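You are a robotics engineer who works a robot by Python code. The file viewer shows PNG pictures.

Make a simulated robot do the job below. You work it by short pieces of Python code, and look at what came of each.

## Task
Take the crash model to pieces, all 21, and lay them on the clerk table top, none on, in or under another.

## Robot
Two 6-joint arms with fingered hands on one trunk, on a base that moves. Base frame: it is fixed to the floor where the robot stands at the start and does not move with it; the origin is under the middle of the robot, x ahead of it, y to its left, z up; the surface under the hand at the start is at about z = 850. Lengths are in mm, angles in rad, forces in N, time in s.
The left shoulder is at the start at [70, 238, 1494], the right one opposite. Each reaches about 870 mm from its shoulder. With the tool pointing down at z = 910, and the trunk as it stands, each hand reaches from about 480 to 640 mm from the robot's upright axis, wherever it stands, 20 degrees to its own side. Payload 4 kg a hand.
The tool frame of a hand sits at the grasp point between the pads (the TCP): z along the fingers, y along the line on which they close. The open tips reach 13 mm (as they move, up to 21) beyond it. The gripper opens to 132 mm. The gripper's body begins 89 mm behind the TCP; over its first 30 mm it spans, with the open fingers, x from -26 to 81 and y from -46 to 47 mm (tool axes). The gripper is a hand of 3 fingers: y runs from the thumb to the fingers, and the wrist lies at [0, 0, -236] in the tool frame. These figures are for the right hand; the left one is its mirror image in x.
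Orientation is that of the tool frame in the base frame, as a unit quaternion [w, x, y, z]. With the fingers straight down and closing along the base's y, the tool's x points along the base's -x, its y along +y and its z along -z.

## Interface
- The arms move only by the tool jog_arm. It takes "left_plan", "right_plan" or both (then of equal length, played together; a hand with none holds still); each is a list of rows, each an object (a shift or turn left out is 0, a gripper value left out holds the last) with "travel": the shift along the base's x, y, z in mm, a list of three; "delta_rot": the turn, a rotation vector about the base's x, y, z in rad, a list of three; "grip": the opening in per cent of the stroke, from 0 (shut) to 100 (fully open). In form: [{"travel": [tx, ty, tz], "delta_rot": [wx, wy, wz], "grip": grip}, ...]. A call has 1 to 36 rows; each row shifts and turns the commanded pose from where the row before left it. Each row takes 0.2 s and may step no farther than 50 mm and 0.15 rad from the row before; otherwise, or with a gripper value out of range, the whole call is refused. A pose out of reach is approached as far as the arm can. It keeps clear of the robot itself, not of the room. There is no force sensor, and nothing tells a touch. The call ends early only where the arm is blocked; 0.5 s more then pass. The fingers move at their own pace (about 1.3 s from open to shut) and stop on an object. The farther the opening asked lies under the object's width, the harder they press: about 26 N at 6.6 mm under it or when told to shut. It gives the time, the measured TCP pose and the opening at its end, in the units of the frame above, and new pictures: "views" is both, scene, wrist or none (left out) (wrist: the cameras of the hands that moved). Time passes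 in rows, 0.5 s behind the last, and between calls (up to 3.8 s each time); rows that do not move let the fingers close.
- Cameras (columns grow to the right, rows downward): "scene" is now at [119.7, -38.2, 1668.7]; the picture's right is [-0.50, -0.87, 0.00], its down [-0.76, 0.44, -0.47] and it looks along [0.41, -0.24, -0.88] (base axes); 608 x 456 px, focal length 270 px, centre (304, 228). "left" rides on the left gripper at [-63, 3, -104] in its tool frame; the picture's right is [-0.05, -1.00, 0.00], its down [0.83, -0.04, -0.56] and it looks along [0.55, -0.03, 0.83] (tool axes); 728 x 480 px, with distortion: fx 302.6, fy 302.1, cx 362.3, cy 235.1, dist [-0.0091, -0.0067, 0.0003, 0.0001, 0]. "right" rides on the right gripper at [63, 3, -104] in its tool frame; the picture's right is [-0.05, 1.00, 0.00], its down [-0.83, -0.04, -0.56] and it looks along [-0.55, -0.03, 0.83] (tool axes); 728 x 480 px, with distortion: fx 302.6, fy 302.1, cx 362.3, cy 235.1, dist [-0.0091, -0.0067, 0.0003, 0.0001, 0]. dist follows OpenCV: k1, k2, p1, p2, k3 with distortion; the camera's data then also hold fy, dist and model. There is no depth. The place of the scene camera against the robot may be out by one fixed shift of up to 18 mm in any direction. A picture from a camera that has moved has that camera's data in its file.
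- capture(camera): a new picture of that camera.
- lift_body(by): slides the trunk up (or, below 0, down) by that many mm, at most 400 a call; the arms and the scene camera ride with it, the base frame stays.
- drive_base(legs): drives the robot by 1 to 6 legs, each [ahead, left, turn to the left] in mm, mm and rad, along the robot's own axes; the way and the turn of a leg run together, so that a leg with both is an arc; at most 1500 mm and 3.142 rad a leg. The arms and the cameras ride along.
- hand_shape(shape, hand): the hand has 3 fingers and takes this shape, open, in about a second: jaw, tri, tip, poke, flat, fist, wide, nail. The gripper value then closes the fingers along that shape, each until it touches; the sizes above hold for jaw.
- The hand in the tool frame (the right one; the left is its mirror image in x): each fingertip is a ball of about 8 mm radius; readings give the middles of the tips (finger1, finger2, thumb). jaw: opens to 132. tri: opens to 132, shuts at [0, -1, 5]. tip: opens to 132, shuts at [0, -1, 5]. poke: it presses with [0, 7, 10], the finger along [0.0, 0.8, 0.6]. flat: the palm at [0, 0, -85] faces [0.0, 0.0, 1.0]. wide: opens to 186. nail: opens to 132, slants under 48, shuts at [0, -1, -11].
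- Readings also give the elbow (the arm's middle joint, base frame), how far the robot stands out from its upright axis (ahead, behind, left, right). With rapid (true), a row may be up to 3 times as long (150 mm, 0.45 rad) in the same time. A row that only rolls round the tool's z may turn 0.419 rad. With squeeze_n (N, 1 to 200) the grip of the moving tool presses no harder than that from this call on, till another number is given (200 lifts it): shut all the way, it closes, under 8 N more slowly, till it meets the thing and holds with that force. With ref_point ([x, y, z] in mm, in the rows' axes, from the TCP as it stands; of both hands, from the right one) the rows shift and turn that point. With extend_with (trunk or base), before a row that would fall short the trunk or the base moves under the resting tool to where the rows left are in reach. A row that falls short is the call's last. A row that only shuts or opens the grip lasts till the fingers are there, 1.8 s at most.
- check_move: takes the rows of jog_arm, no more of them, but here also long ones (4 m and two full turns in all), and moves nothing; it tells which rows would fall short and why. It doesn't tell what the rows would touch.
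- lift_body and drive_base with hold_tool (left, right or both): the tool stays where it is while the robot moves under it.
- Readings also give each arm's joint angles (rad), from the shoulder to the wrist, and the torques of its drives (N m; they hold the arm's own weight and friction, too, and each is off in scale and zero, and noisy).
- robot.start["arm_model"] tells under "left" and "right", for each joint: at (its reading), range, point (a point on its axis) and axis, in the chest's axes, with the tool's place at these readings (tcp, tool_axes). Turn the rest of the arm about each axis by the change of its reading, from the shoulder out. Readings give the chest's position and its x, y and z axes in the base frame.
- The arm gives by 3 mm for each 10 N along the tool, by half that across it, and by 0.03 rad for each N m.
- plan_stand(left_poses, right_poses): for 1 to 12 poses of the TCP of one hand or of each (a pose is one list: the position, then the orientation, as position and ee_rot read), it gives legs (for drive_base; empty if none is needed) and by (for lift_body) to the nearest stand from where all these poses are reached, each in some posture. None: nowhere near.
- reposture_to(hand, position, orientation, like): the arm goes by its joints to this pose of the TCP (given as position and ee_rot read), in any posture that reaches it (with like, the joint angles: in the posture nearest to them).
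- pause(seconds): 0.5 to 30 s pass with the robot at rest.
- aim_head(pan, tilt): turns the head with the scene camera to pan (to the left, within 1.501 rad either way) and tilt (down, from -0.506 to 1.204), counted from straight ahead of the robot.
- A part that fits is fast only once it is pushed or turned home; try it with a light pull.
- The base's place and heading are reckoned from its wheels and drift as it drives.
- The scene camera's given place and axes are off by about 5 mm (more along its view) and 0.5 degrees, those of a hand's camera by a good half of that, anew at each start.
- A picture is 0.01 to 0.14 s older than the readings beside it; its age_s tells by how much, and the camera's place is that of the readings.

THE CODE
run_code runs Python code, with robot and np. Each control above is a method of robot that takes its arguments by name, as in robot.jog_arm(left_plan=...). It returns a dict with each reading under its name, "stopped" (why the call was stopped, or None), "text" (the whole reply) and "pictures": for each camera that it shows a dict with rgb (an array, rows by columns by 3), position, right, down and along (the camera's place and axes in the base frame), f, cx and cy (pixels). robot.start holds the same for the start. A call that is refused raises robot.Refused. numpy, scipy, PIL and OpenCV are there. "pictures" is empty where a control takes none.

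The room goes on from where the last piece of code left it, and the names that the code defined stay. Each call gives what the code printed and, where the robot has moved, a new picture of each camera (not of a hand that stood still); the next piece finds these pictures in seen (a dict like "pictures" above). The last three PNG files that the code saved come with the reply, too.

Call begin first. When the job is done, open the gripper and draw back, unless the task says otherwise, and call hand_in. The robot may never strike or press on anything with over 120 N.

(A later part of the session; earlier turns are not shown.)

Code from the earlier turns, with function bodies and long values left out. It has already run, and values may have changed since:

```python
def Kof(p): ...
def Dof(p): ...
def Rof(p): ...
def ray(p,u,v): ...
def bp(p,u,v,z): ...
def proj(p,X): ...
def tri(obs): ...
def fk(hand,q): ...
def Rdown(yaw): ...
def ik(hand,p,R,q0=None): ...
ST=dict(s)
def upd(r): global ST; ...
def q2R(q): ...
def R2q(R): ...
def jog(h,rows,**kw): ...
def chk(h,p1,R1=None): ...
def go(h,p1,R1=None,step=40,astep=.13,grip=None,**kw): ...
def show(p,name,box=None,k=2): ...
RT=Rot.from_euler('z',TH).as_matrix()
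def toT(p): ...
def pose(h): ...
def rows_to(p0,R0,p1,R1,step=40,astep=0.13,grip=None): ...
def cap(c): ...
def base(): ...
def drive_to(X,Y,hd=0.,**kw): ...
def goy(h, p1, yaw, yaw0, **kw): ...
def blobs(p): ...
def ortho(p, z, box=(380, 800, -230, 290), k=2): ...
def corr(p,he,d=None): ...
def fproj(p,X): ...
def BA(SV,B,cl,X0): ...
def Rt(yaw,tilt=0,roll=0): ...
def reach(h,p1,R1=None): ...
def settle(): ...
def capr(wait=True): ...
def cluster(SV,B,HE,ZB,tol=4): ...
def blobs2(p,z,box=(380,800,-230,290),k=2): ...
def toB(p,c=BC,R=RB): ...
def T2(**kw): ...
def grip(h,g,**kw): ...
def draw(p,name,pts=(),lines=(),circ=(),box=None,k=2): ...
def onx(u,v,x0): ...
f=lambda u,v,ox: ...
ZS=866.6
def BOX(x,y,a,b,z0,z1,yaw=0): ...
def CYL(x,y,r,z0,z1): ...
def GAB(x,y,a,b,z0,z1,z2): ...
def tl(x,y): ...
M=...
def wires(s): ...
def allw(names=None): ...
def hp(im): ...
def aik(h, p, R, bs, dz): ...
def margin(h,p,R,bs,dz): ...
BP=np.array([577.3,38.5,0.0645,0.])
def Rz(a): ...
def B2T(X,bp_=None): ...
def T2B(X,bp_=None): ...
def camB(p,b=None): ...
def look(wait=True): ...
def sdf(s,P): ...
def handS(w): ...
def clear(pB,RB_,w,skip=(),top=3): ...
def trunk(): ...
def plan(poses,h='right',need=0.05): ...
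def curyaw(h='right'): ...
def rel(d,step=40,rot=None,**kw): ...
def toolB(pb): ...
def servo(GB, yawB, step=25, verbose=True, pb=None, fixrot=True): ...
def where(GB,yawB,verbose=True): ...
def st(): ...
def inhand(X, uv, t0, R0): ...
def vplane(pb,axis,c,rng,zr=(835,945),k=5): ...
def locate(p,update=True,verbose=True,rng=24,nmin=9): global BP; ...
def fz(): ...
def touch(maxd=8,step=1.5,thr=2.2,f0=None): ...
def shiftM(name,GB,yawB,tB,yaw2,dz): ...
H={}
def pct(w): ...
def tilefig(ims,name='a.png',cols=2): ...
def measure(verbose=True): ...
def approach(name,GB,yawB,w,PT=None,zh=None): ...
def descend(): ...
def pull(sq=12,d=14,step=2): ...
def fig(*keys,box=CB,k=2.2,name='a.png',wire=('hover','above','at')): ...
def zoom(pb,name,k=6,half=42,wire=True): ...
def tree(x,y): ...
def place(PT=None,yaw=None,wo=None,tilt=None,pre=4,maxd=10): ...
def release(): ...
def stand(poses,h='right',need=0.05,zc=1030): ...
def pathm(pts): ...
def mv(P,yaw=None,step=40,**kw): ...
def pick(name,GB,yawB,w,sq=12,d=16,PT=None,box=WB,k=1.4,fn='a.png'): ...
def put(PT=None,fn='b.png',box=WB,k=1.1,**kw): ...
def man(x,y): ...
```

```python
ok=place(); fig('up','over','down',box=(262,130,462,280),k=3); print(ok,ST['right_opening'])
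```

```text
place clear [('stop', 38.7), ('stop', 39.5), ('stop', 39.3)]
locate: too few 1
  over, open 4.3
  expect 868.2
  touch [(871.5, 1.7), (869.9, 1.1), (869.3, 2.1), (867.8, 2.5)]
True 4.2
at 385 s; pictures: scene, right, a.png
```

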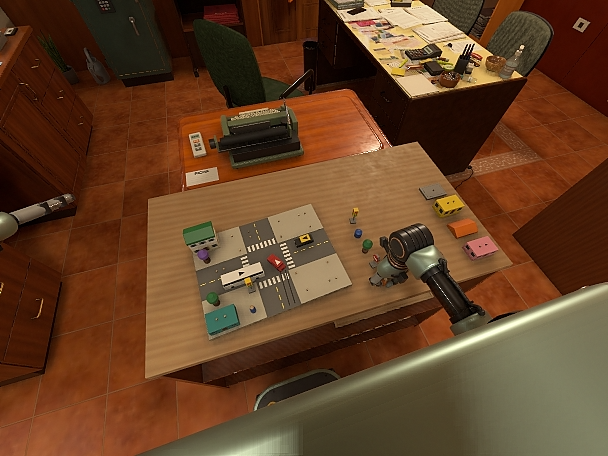

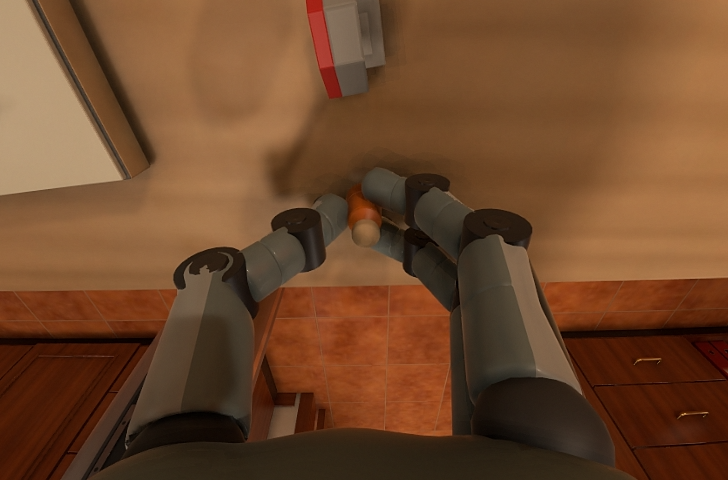

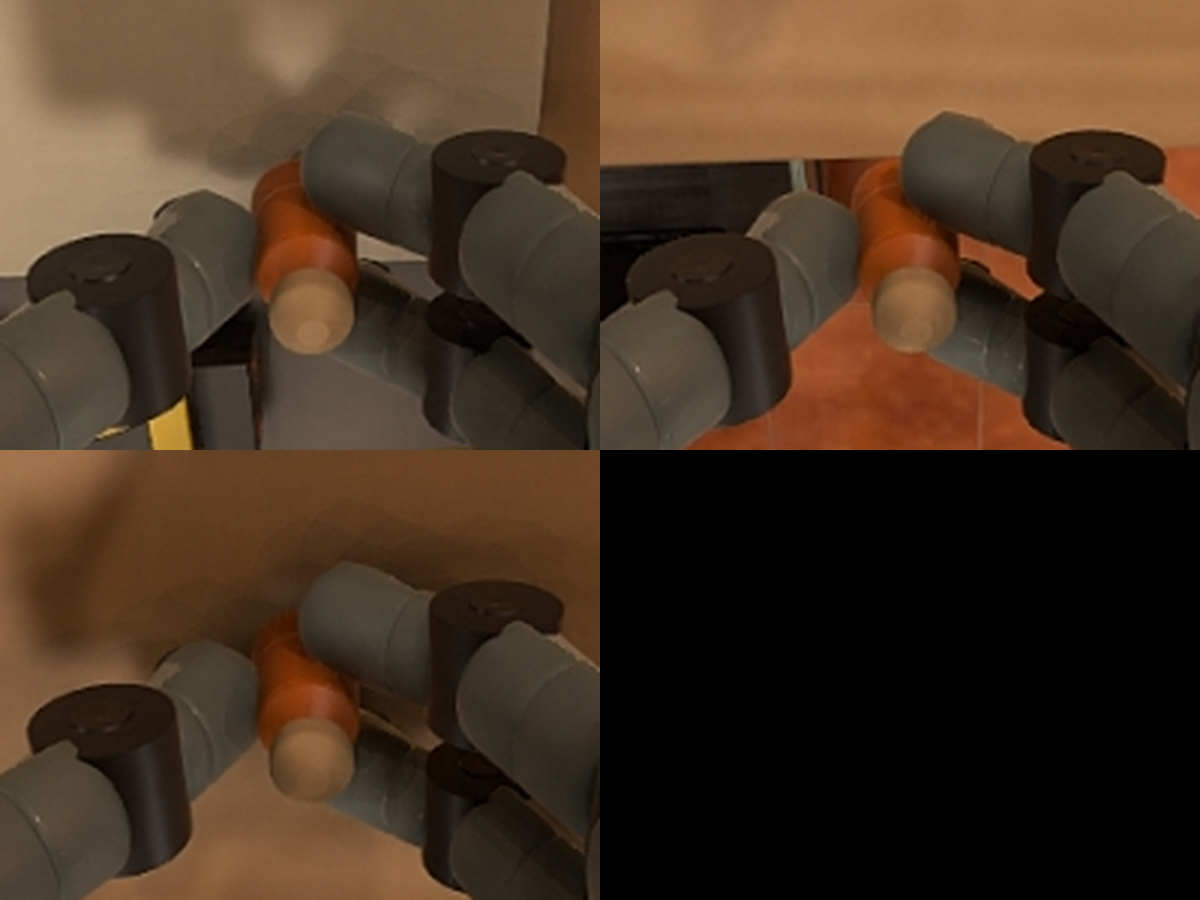

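```python
rel([0,0,-1]); release(); fig('open','after',wire=('after',),box=(232,60,492,280),k=2.5,name='b.png')
approach('taxi',[25,-131,882],-np.pi/2,48,PT=(510,-365))
fig('hover','above',k=2.4)
```

```text
locate: too few 0
done 9 oman
clear [('red', 76.4), ('red', 80.0), ('red', 84.5), ('red', 95.5)] own 12.2
stand 45 100 -40 margin 0.14
base [42.1 96.2] -0.003
trunk -41 tcp [ 524.6 -295.4 1030. ]
board 12/12: d=(-2.6 0.4 -0.0039 z-0.2) tilt(0.000 -0.000) res 0.12
  above True [-0.7 -0.   1.5]
at 402 s; pictures: scene, right, left, b.png, a.png
```

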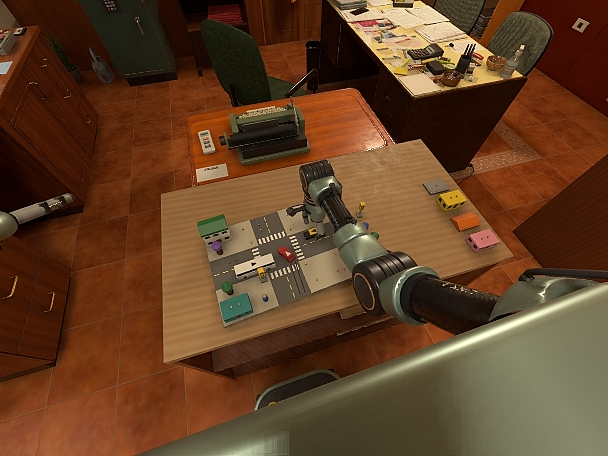

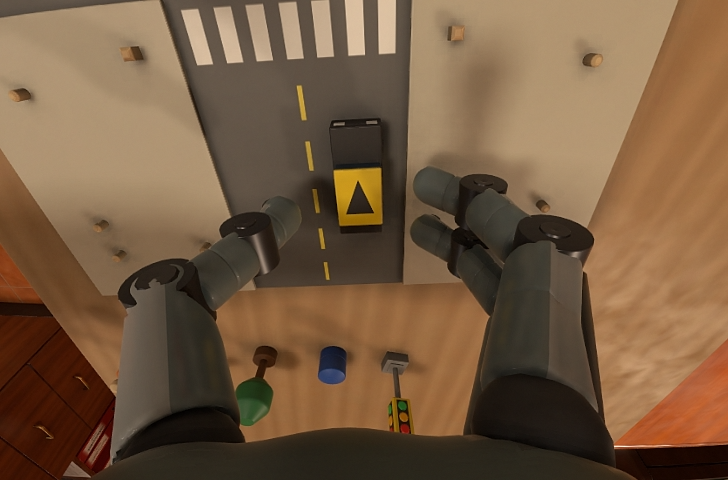

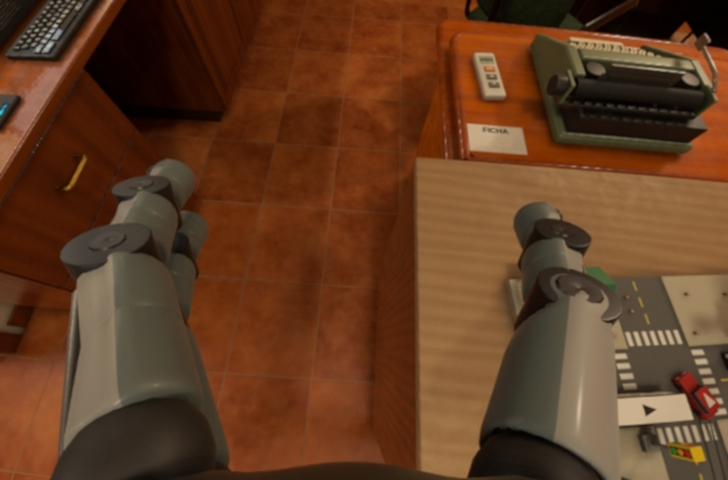

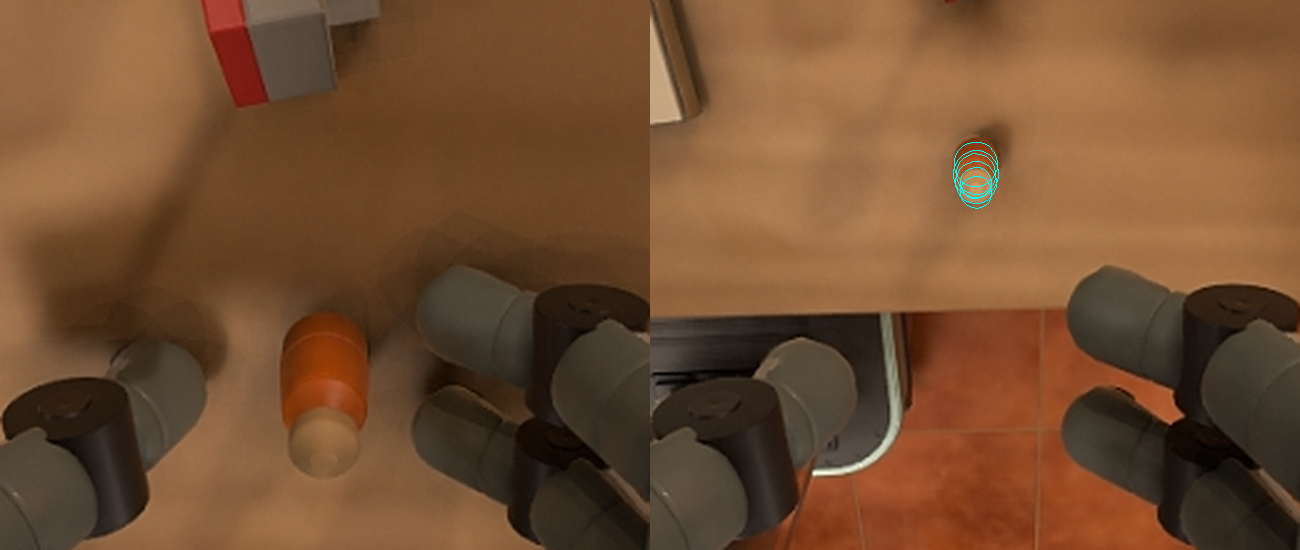

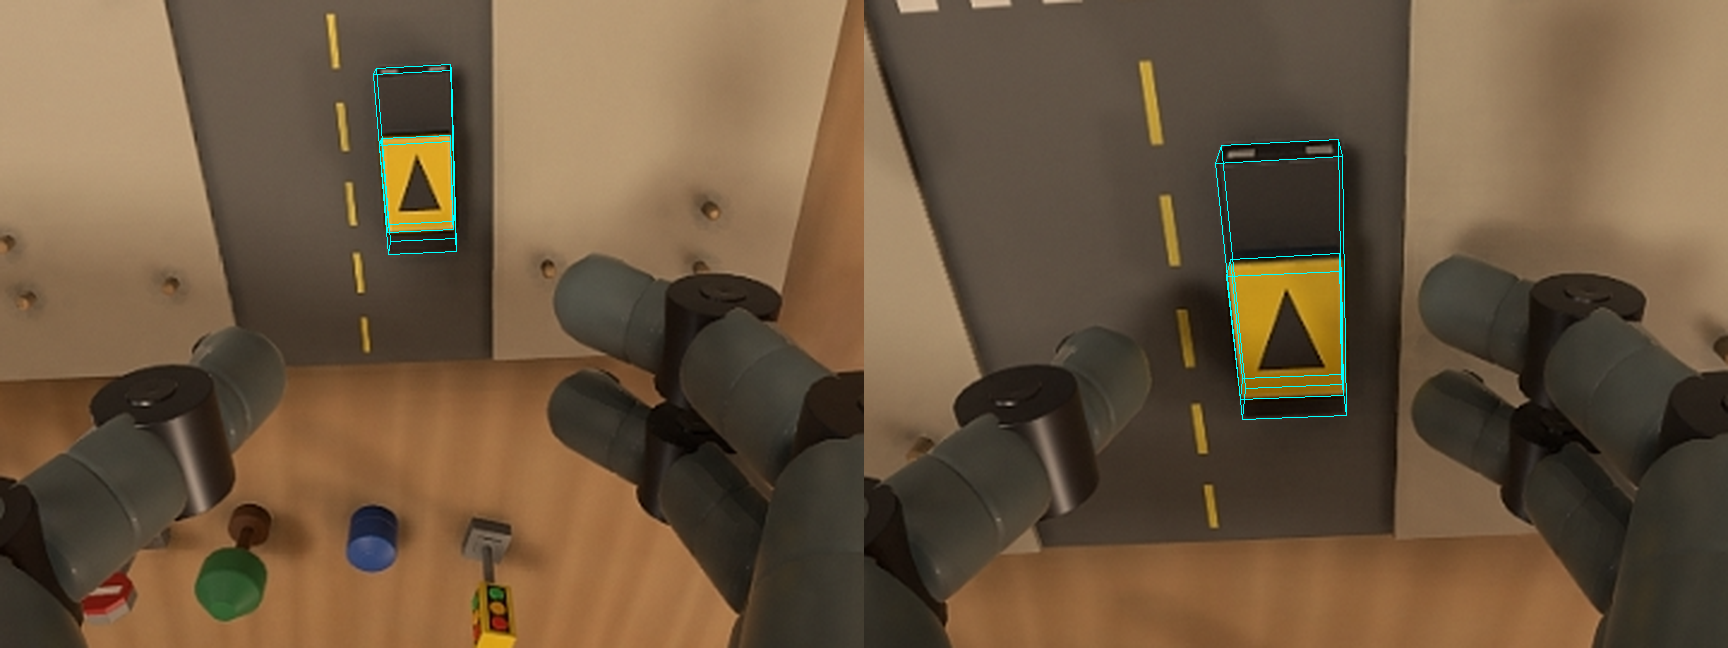

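```python
grip('right',pct(38)); H['w']=44; H['GB']=np.array([25,-133.5,882.3])
descend(); pull(10,d=14); fig('at','closed','up',box=(232,90,492,290),k=2.5)
```

```text
at False [ 0.2 -0.1  1.4]
  closed 19.0 [[12.1, 18.1, 5.3], [-11.8, 18.5, 5.0], [-0.3, -18.3, 4.3]]
board 5/6: d=(-0.7 0.1 0.0070 z-1.4) tilt(0.006 0.000) res 0.29
  load [0.7, -0.7, -1.4] open 18.9 [[12.1, 18.1, 5.3], [-11.8, 18.5, 5.0], [-0.3, -18.3, 4.3]]
at 409 s; pictures: scene, right, a.png
```

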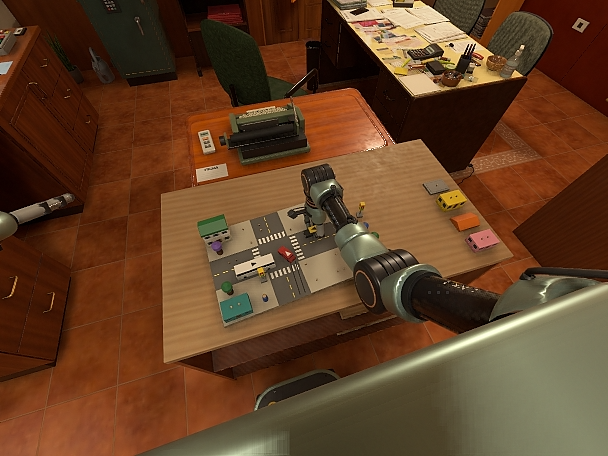

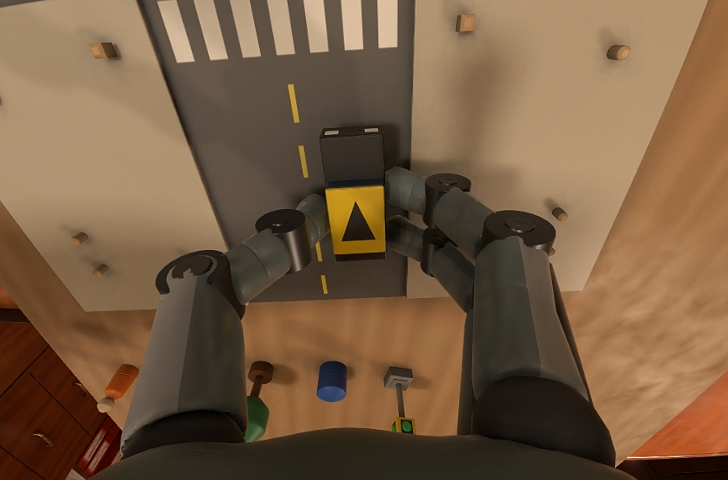

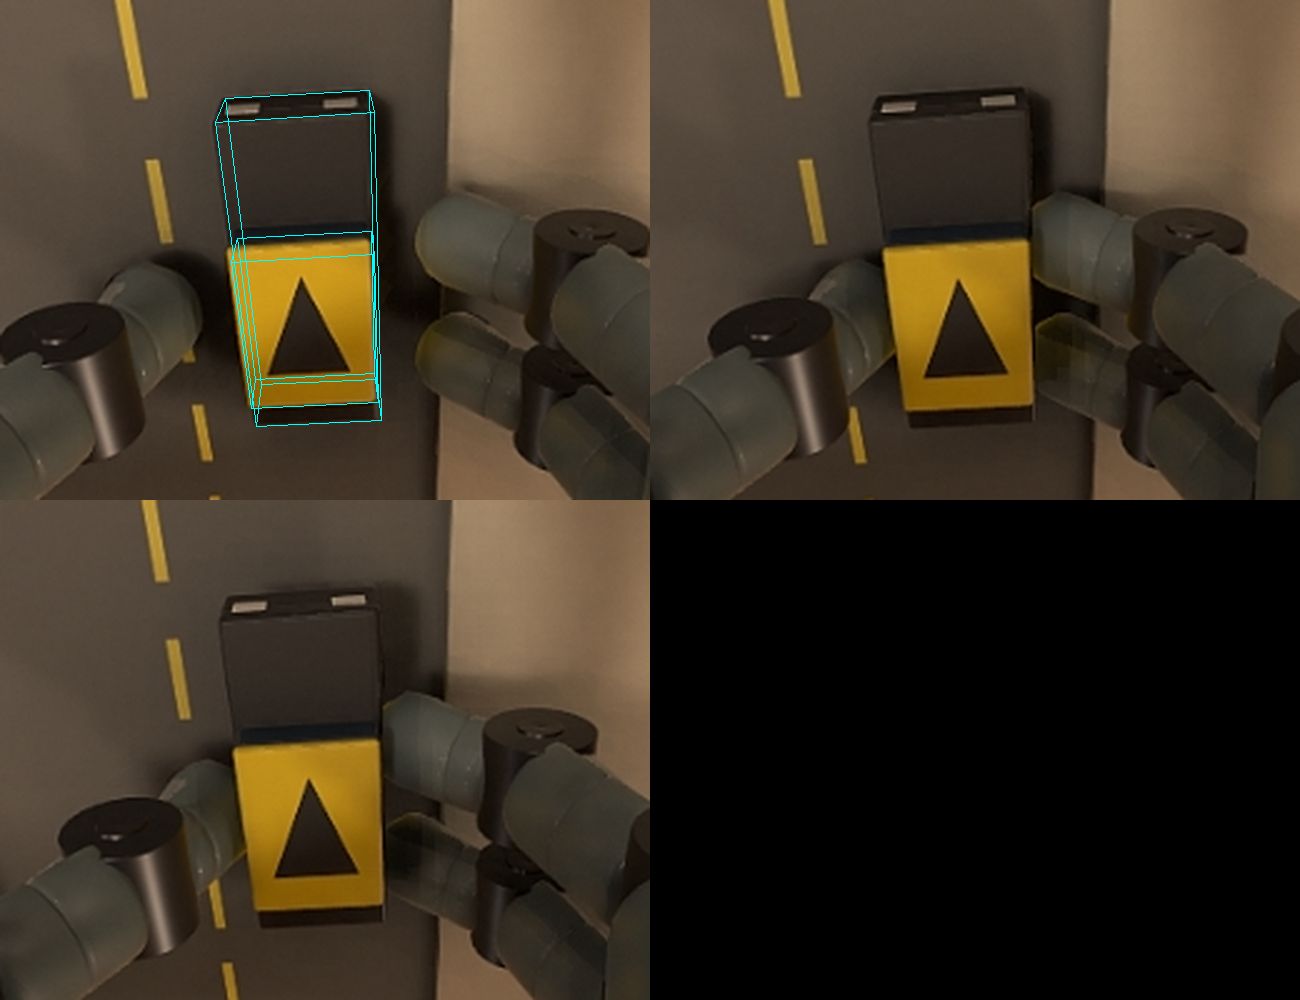

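```python
put((510,-360),yaw=-np.pi,box=(182,60,542,330),k=1.3)
approach('tl2',[-68,68-0.7,925.5],0,38); descend()
fig('above','at',box=(262,130,462,280),k=4)
```

```text
place clear [('tree1', 20.5), ('tree1', 26.9), ('tree1', 33.5)]
locate: too few 2
  over, open 18.9
  expect 867.3
  touch [(870.1, 0.9), (870.3, -0.5), (868.4, -0.2), (867.4, -0.1), (866.2, -0.5), (865.2, 0.8), (865.1, 3.7)]
locate: too few 3
done 10 taxi
clear [('bus', 16.4), ('bus', 29.1), ('bus', 43.1), ('bus', 72.1)] own 10.4
stand 20 300 0 margin 0.13
base [ 24.2 303.4] -0.005
trunk -1 tcp [ 498.  -163.3 1028.1]
board 27/27: d=(-3.7 -0.1 0.0003 z-1.2) tilt(-0.001 0.000) res 0.04
  above True [ 0.  -1.2  0.2]
  at True [-0.7  1.8 -1.9]
  at True [ 0.3 -0.4  0.3]
at 443 s; pictures: scene, right, left, b.png, a.png
```

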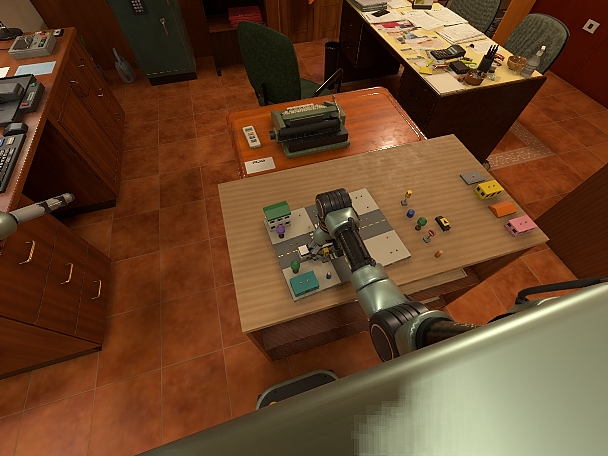

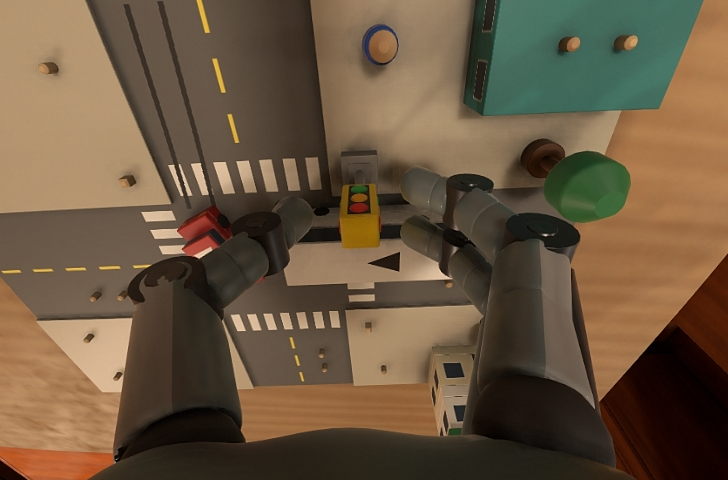

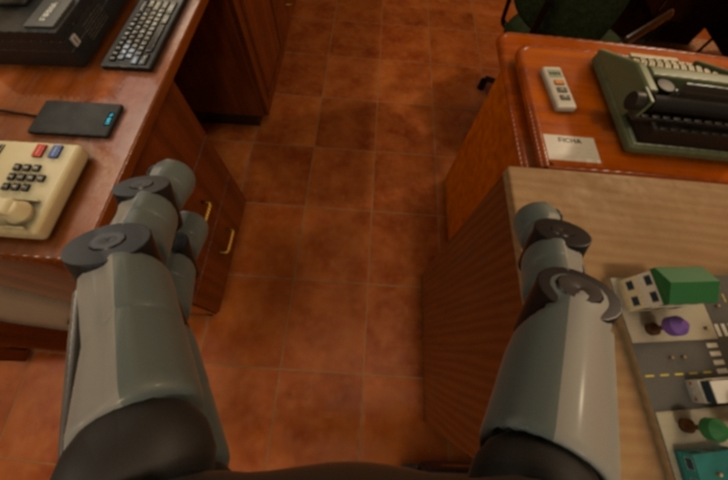

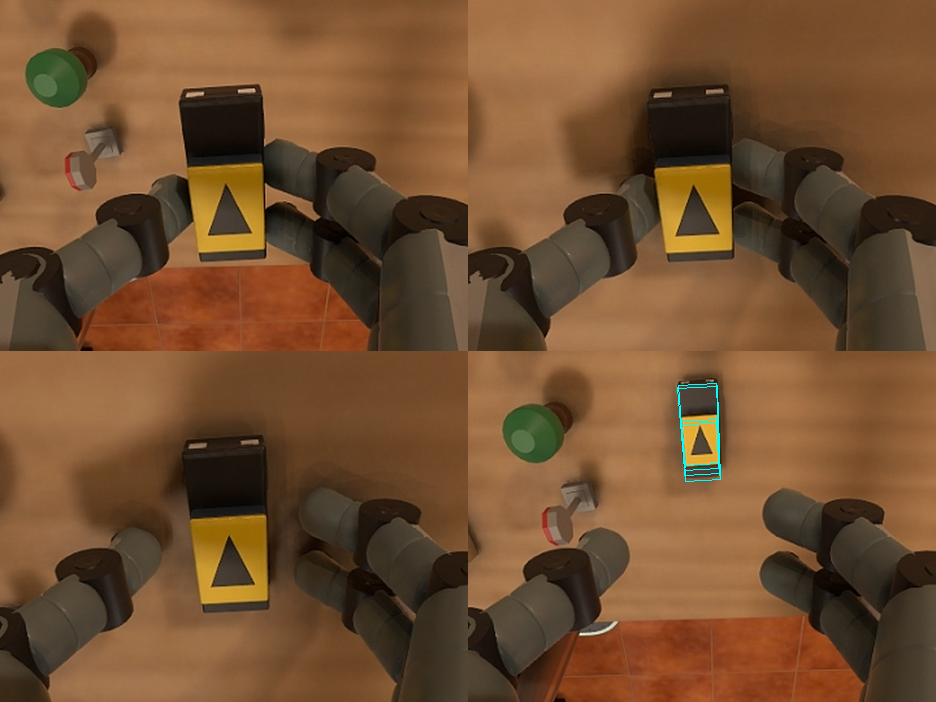

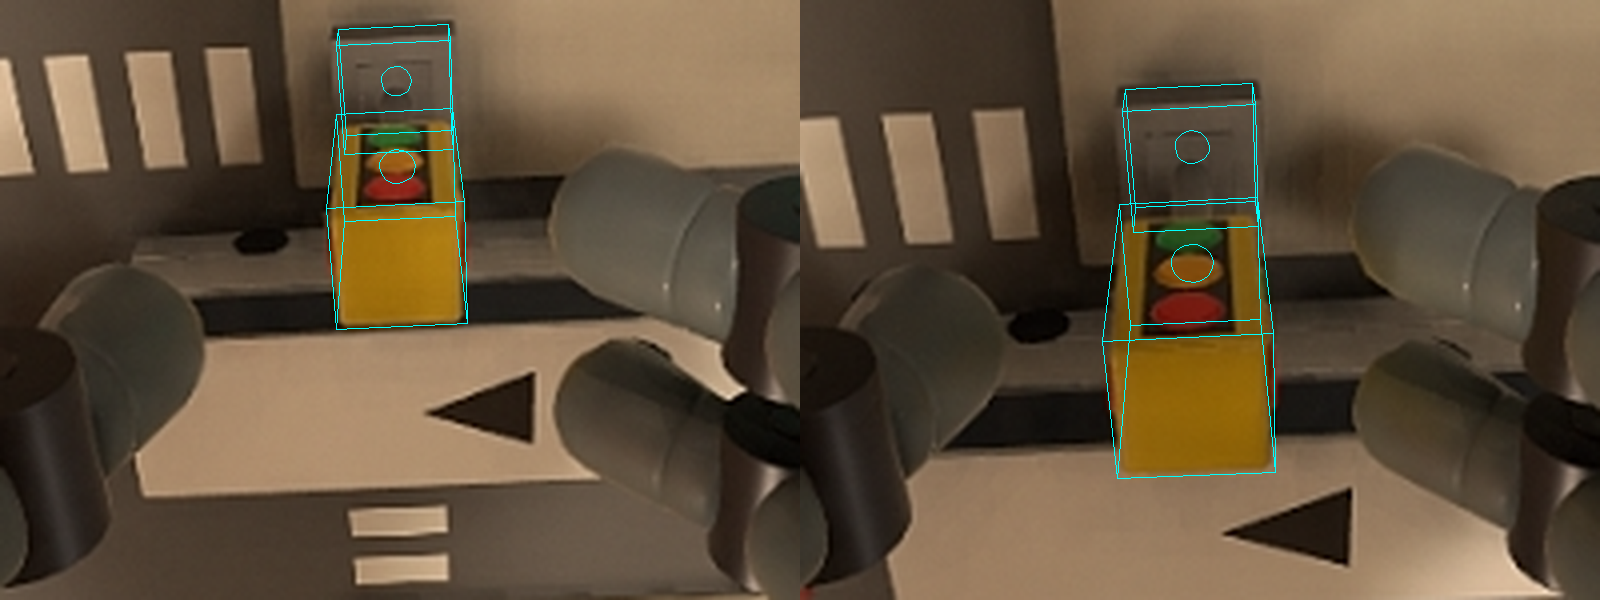

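```python
sc=toT(seen['scene']); print('left cabinet foot',bp(sc,102,348,0),bp(sc,110,260,0),'table left',bp(sc,242,331,850),bp(sc,218,184,850),ST['stands out'])
lc=toT(seen['left']); print('counter top',bp(lc,115,175,850),bp(lc,205,0,850),bp(lc,0,255,850))
pull(6,d=14); fig('closed','up',box=(262,130,462,280),k=4)
```

```text
left cabinet foot [ 737.7 1304.3    0. ] [1316.8 1298.4    0. ] table left [367.3 401.  850. ] [955.4 390.2 850. ] [618.0, 267.0, 584.0, 296.0]
counter top [ 890.3 1190.4  850. ] [1468.4 1157.5  850. ] [ 715.4 1334.2  850. ]
  closed 10.9 [[12.3, 12.1, 5.7], [-12.2, 10.0, 4.9], [-0.4, -16.3, 4.2]]
board 26/27: d=(-2.1 -1.4 -0.0001 z-0.0) tilt(-0.002 -0.000) res 0.14
  load [1.9, 0.8, 2.5] open 0.2 [[12.6, 8.2, 6.6], [-12.0, 4.2, 3.5], [0.1, -11.3, 3.4]]
at 449 s; pictures: scene, right, a.png
```

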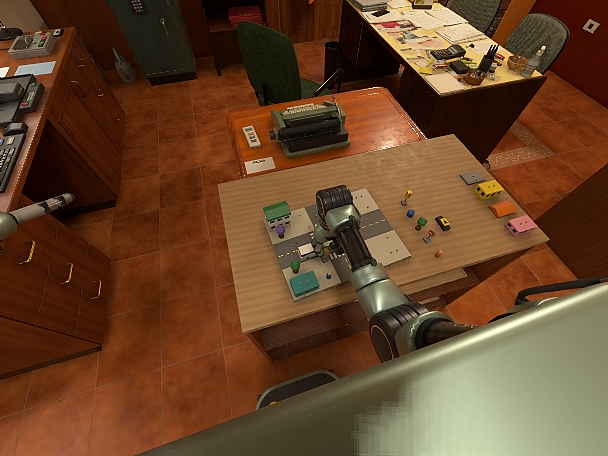

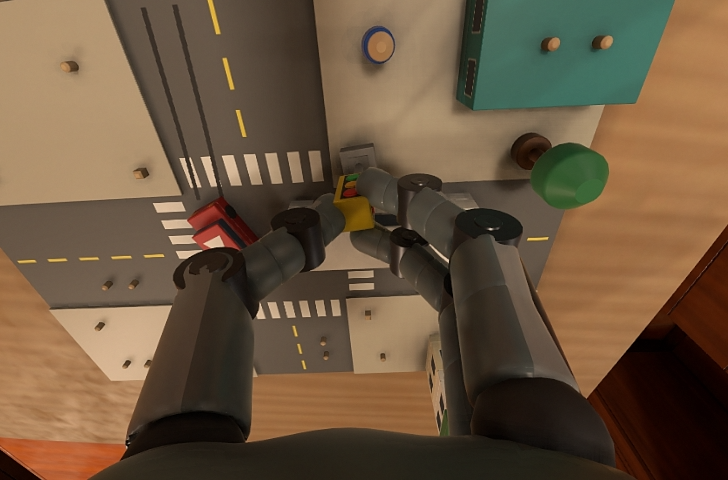

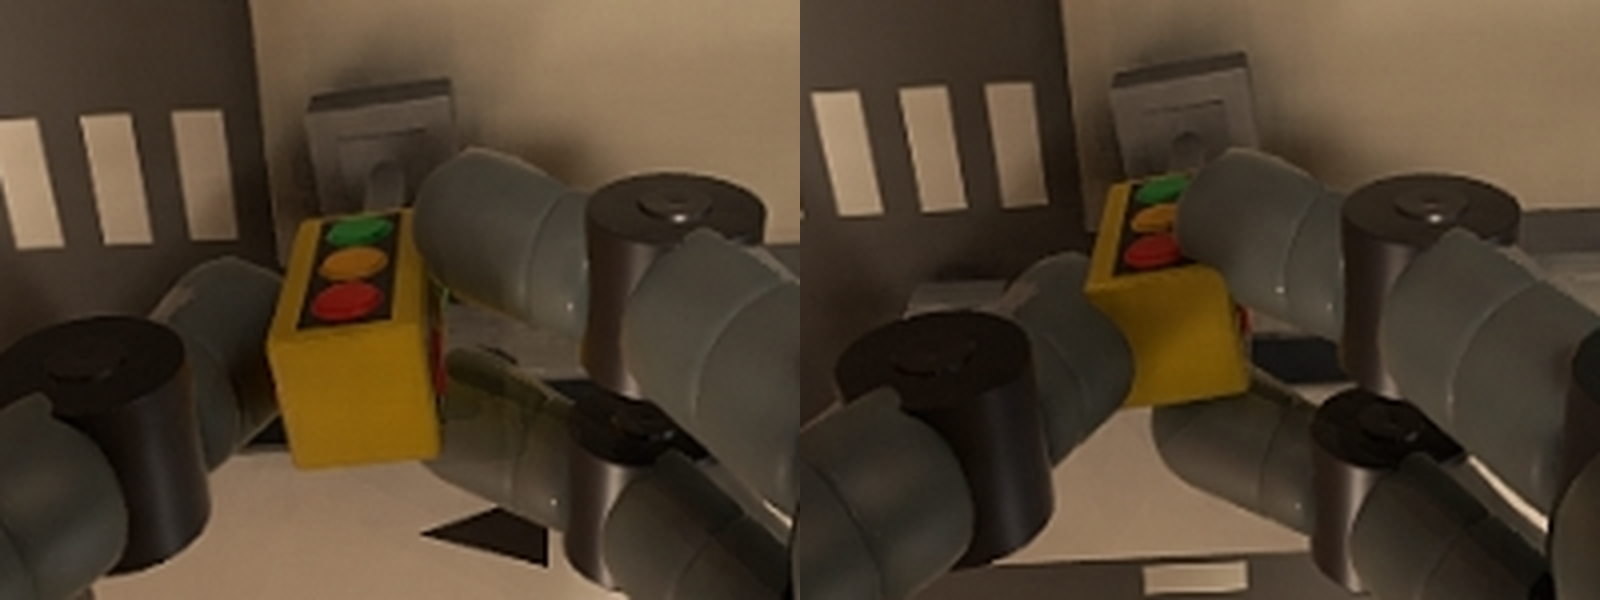

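```python
jog('right',[dict(grip=g) for g in(6,12,18,24,29)]); pb,t,R,ok=measure(); print(t,ok,BP); H['above']=pb
fig('above',box=(262,110,462,280),k=4)
```

```text
[-68.3  67.1 940.2] True [576.1  40.    0.1   0.2]
at 453 s; pictures: scene, right, a.png
```

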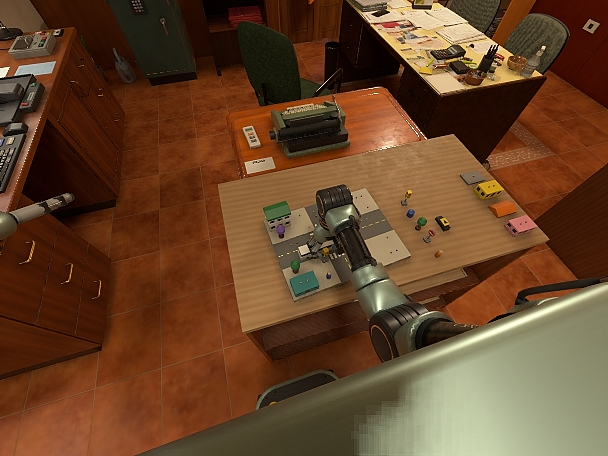

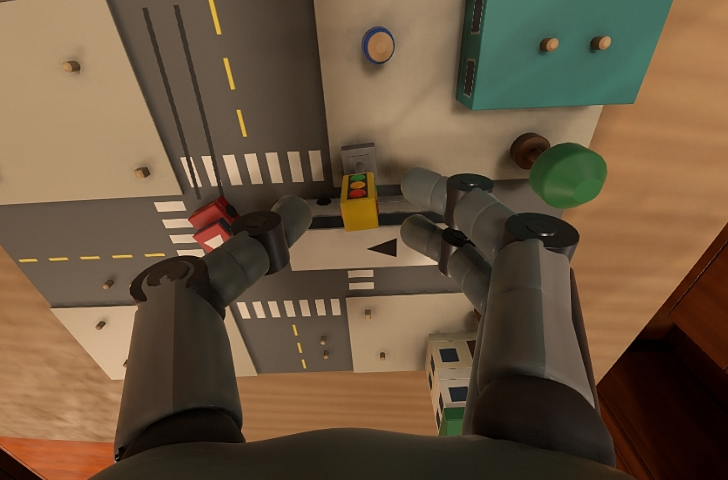

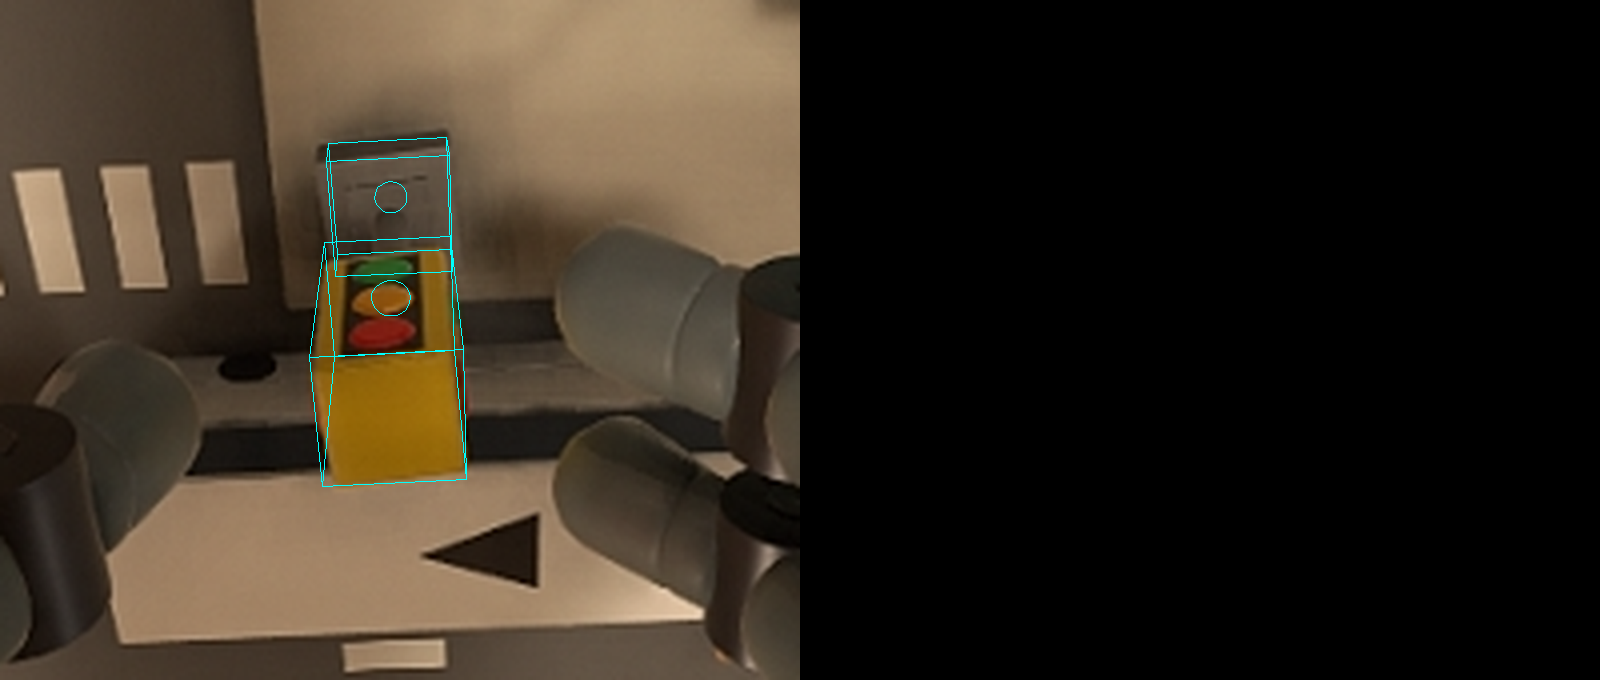

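```python
H['GB']=np.array([-68,68,923.5]); descend()
grip('right',pct(24)); grip('right',0,squeeze_n=12)
pb,t,R,ok=measure(); H['closed']=pb; print(t,ST['right_opening'],ST['right_fingertips'])
fig('at','closed',wire=('at','closed'),box=(262,130,462,280),k=4)
```

```text
at True [ 1.1 -0.7 -0.5]
[-66.7  67.1 923. ] 5.8 [[12.6, 13.9, 5.9], [-12.5, 3.9, 4.0], [0.0, -12.0, 4.3]]
at 457 s; pictures: scene, right, a.png
```

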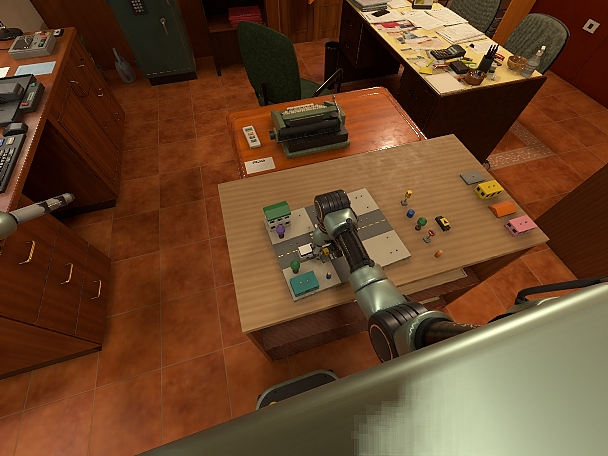

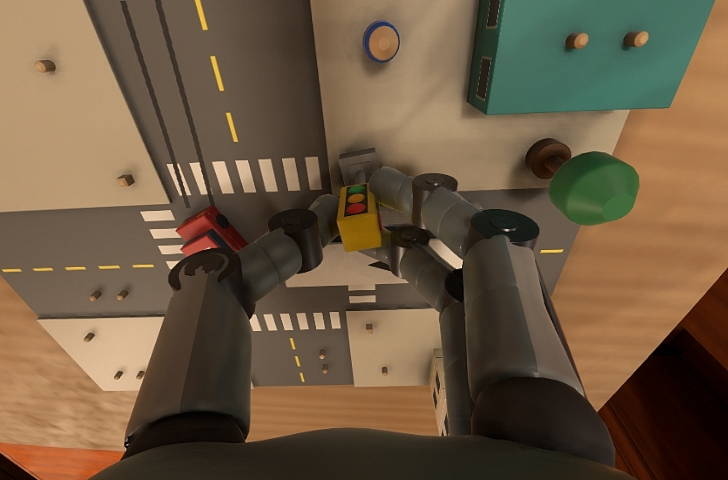

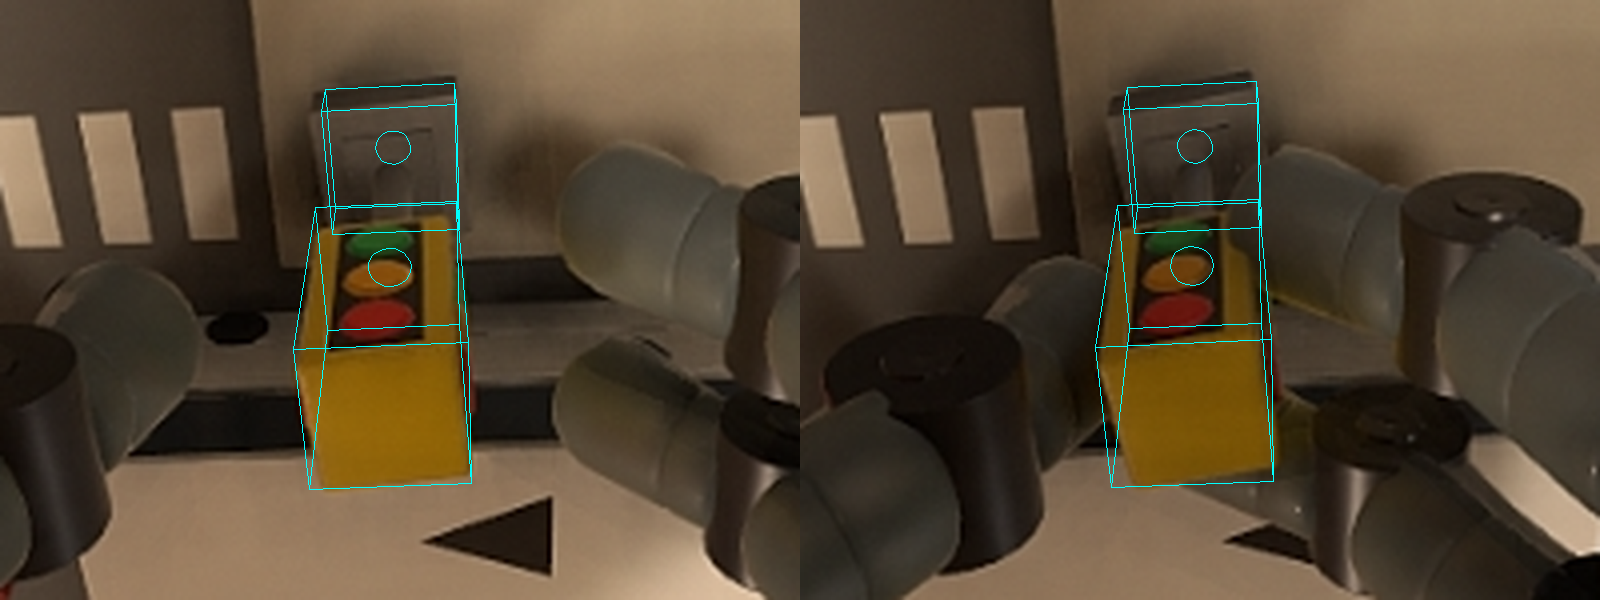

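```python
f0=fz(); rel([0,0,4],step=1.3); print(fz()-f0,ST['right_opening'],ST['right_fingertips']); pb,t,R,ok=measure(); H['mid']=pb
fig('closed','mid',wire=('mid','closed'),box=(262,130,462,280),k=4)
```

```text
5.581966707367755 5.0 [[12.6, 13.9, 5.9], [-12.5, 3.9, 4.0], [0.0, -12.0, 4.3]]
at 458 s; pictures: scene, a.png
```

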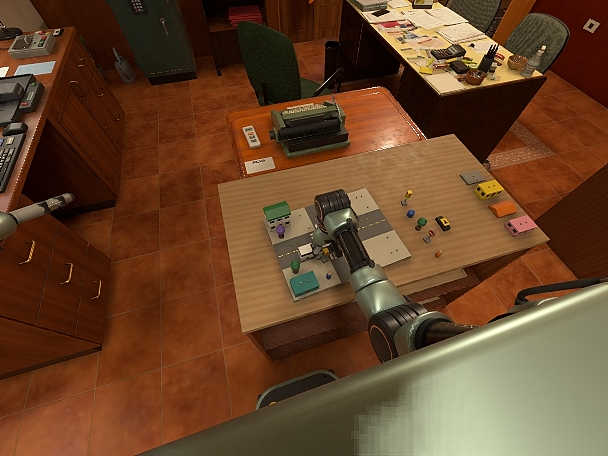

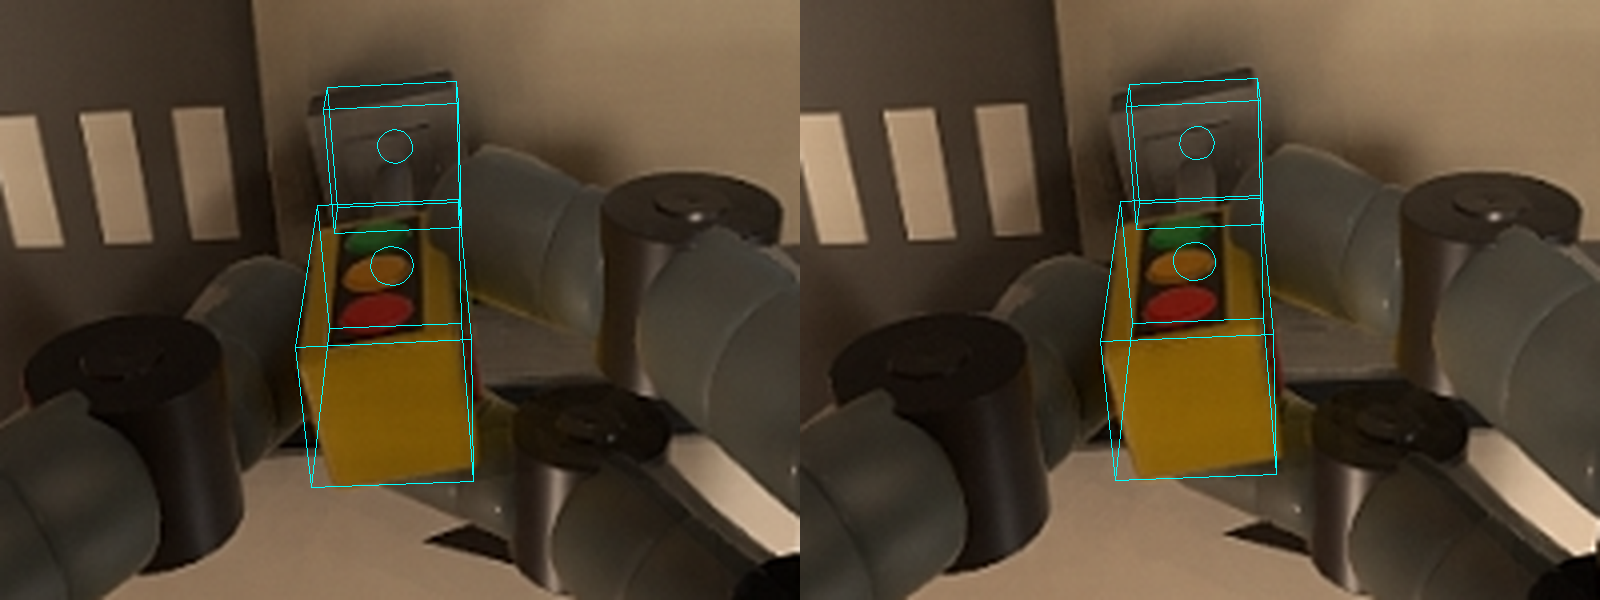

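```python
rel([0,0,-3],step=1.5)
c=Rz(BP[2])@np.array([-68-t[0],68-t[1],0]); 
jog('right',[dict(delta_rot=[0,0,-0.04]) for i in range(4)],ref_point=[float(a) for a in RT@c])
pb,t,R,ok=measure(); H['closed']=pb; f0=fz(); print(t,ST['right_opening'],ST['right_fingertips'])
rel([0,0,4],step=1.3); print(fz()-f0,ST['right_opening'],ST['right_fingertips']); pb,t,R,ok=measure(); H['mid']=pb; print(t)
fig('closed','mid',wire=('mid','closed'),box=(262,130,462,280),k=4)
```

```text
[-67.   67.6 924.7] 5.7 [[12.3, 13.2, 6.4], [-12.5, 5.8, 4.9], [0.0, -12.0, 4.3]]
-0.5752696658025407 5.7 [[12.3, 13.2, 6.4], [-12.5, 5.8, 4.9], [0.0, -12.0, 4.3]]
[-68.1  67.3 927.5]
at 462 s; pictures: scene, right, a.png
```

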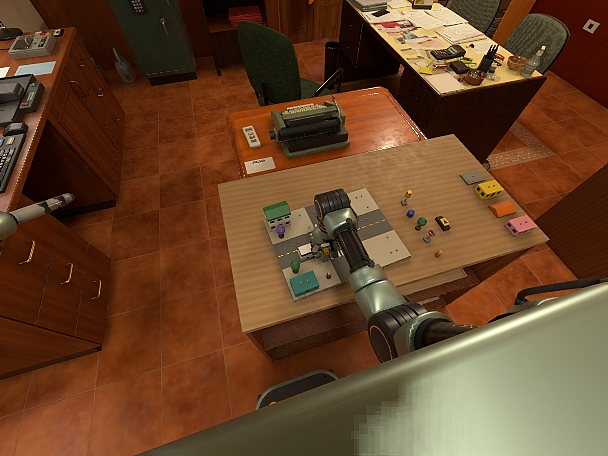

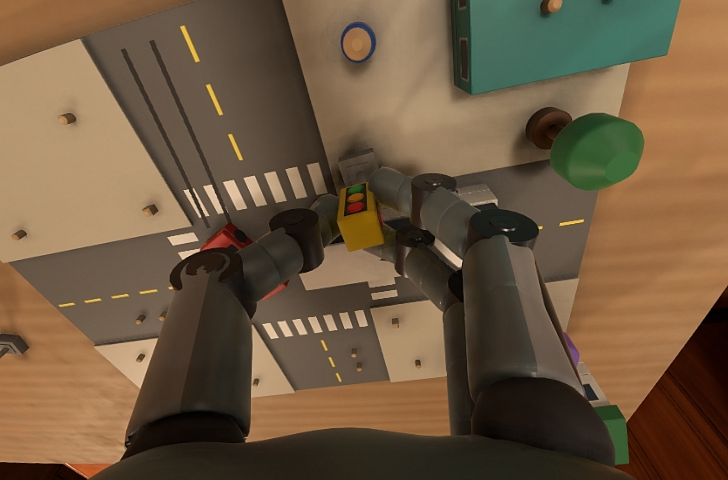

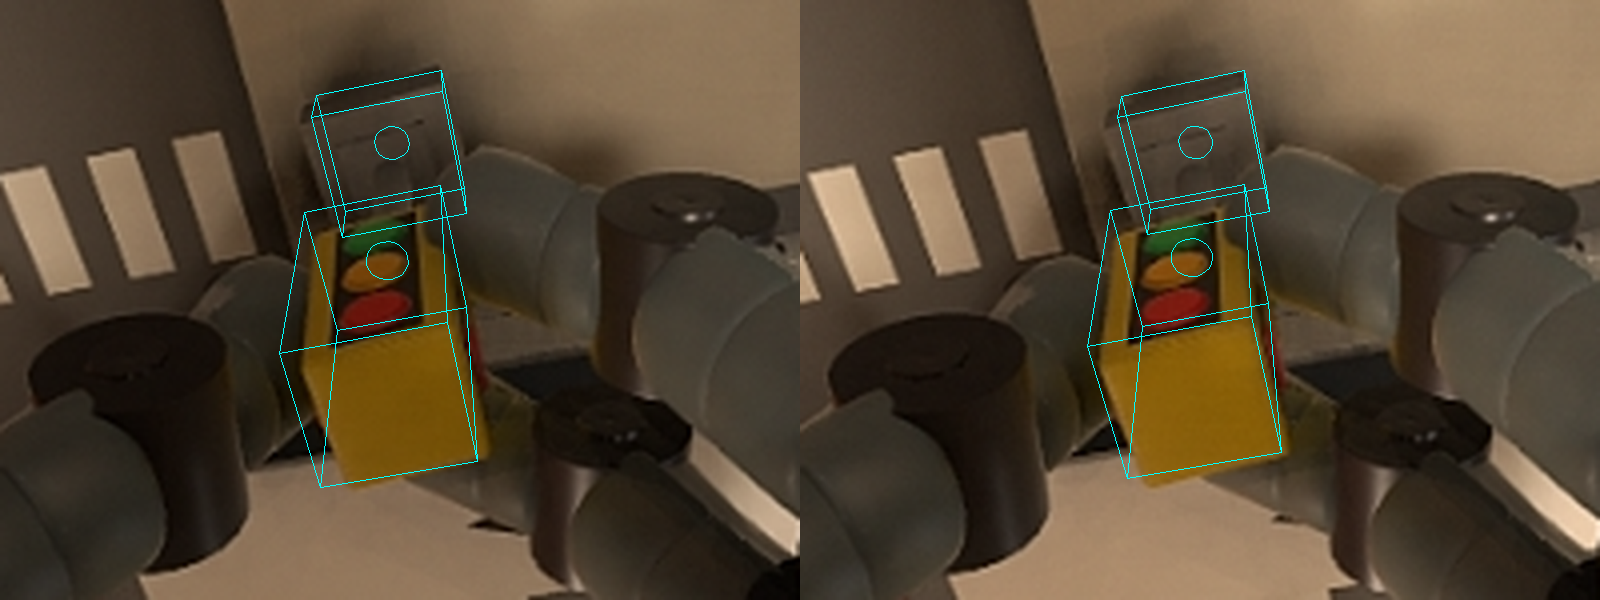

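```python
rel([0,0,12],step=2); print(fz()-f0,ST['right_opening'],ST['right_fingertips']); pb,t,R,ok=measure(); H['up']=pb; print(t)
fig('mid','up',wire=(),box=(262,130,462,280),k=4)
print(plan([([560,330,900],Rt(0)),([560,330,1025],Rt(0))]),plan([([490,330,900],Rt(0)),([490,330,1025],Rt(0))]))
```

```text
-0.6721964537958343 5.7 [[12.3, 13.2, 6.4], [-12.5, 5.8, 4.9], [0.0, -12.0, 4.3]]
[-68.1  67.5 940.1]
(np.float64(0.5461838988581518), 20, np.float64(500.0), np.float64(-0.599999999999909), np.float64(0.08348222348333847)) (np.float64(1.0159522811902917), 20, np.float64(500.0), np.float64(0.0), np.float64(0.03173618475611531))
at 464 s; pictures: scene, right, a.png
```

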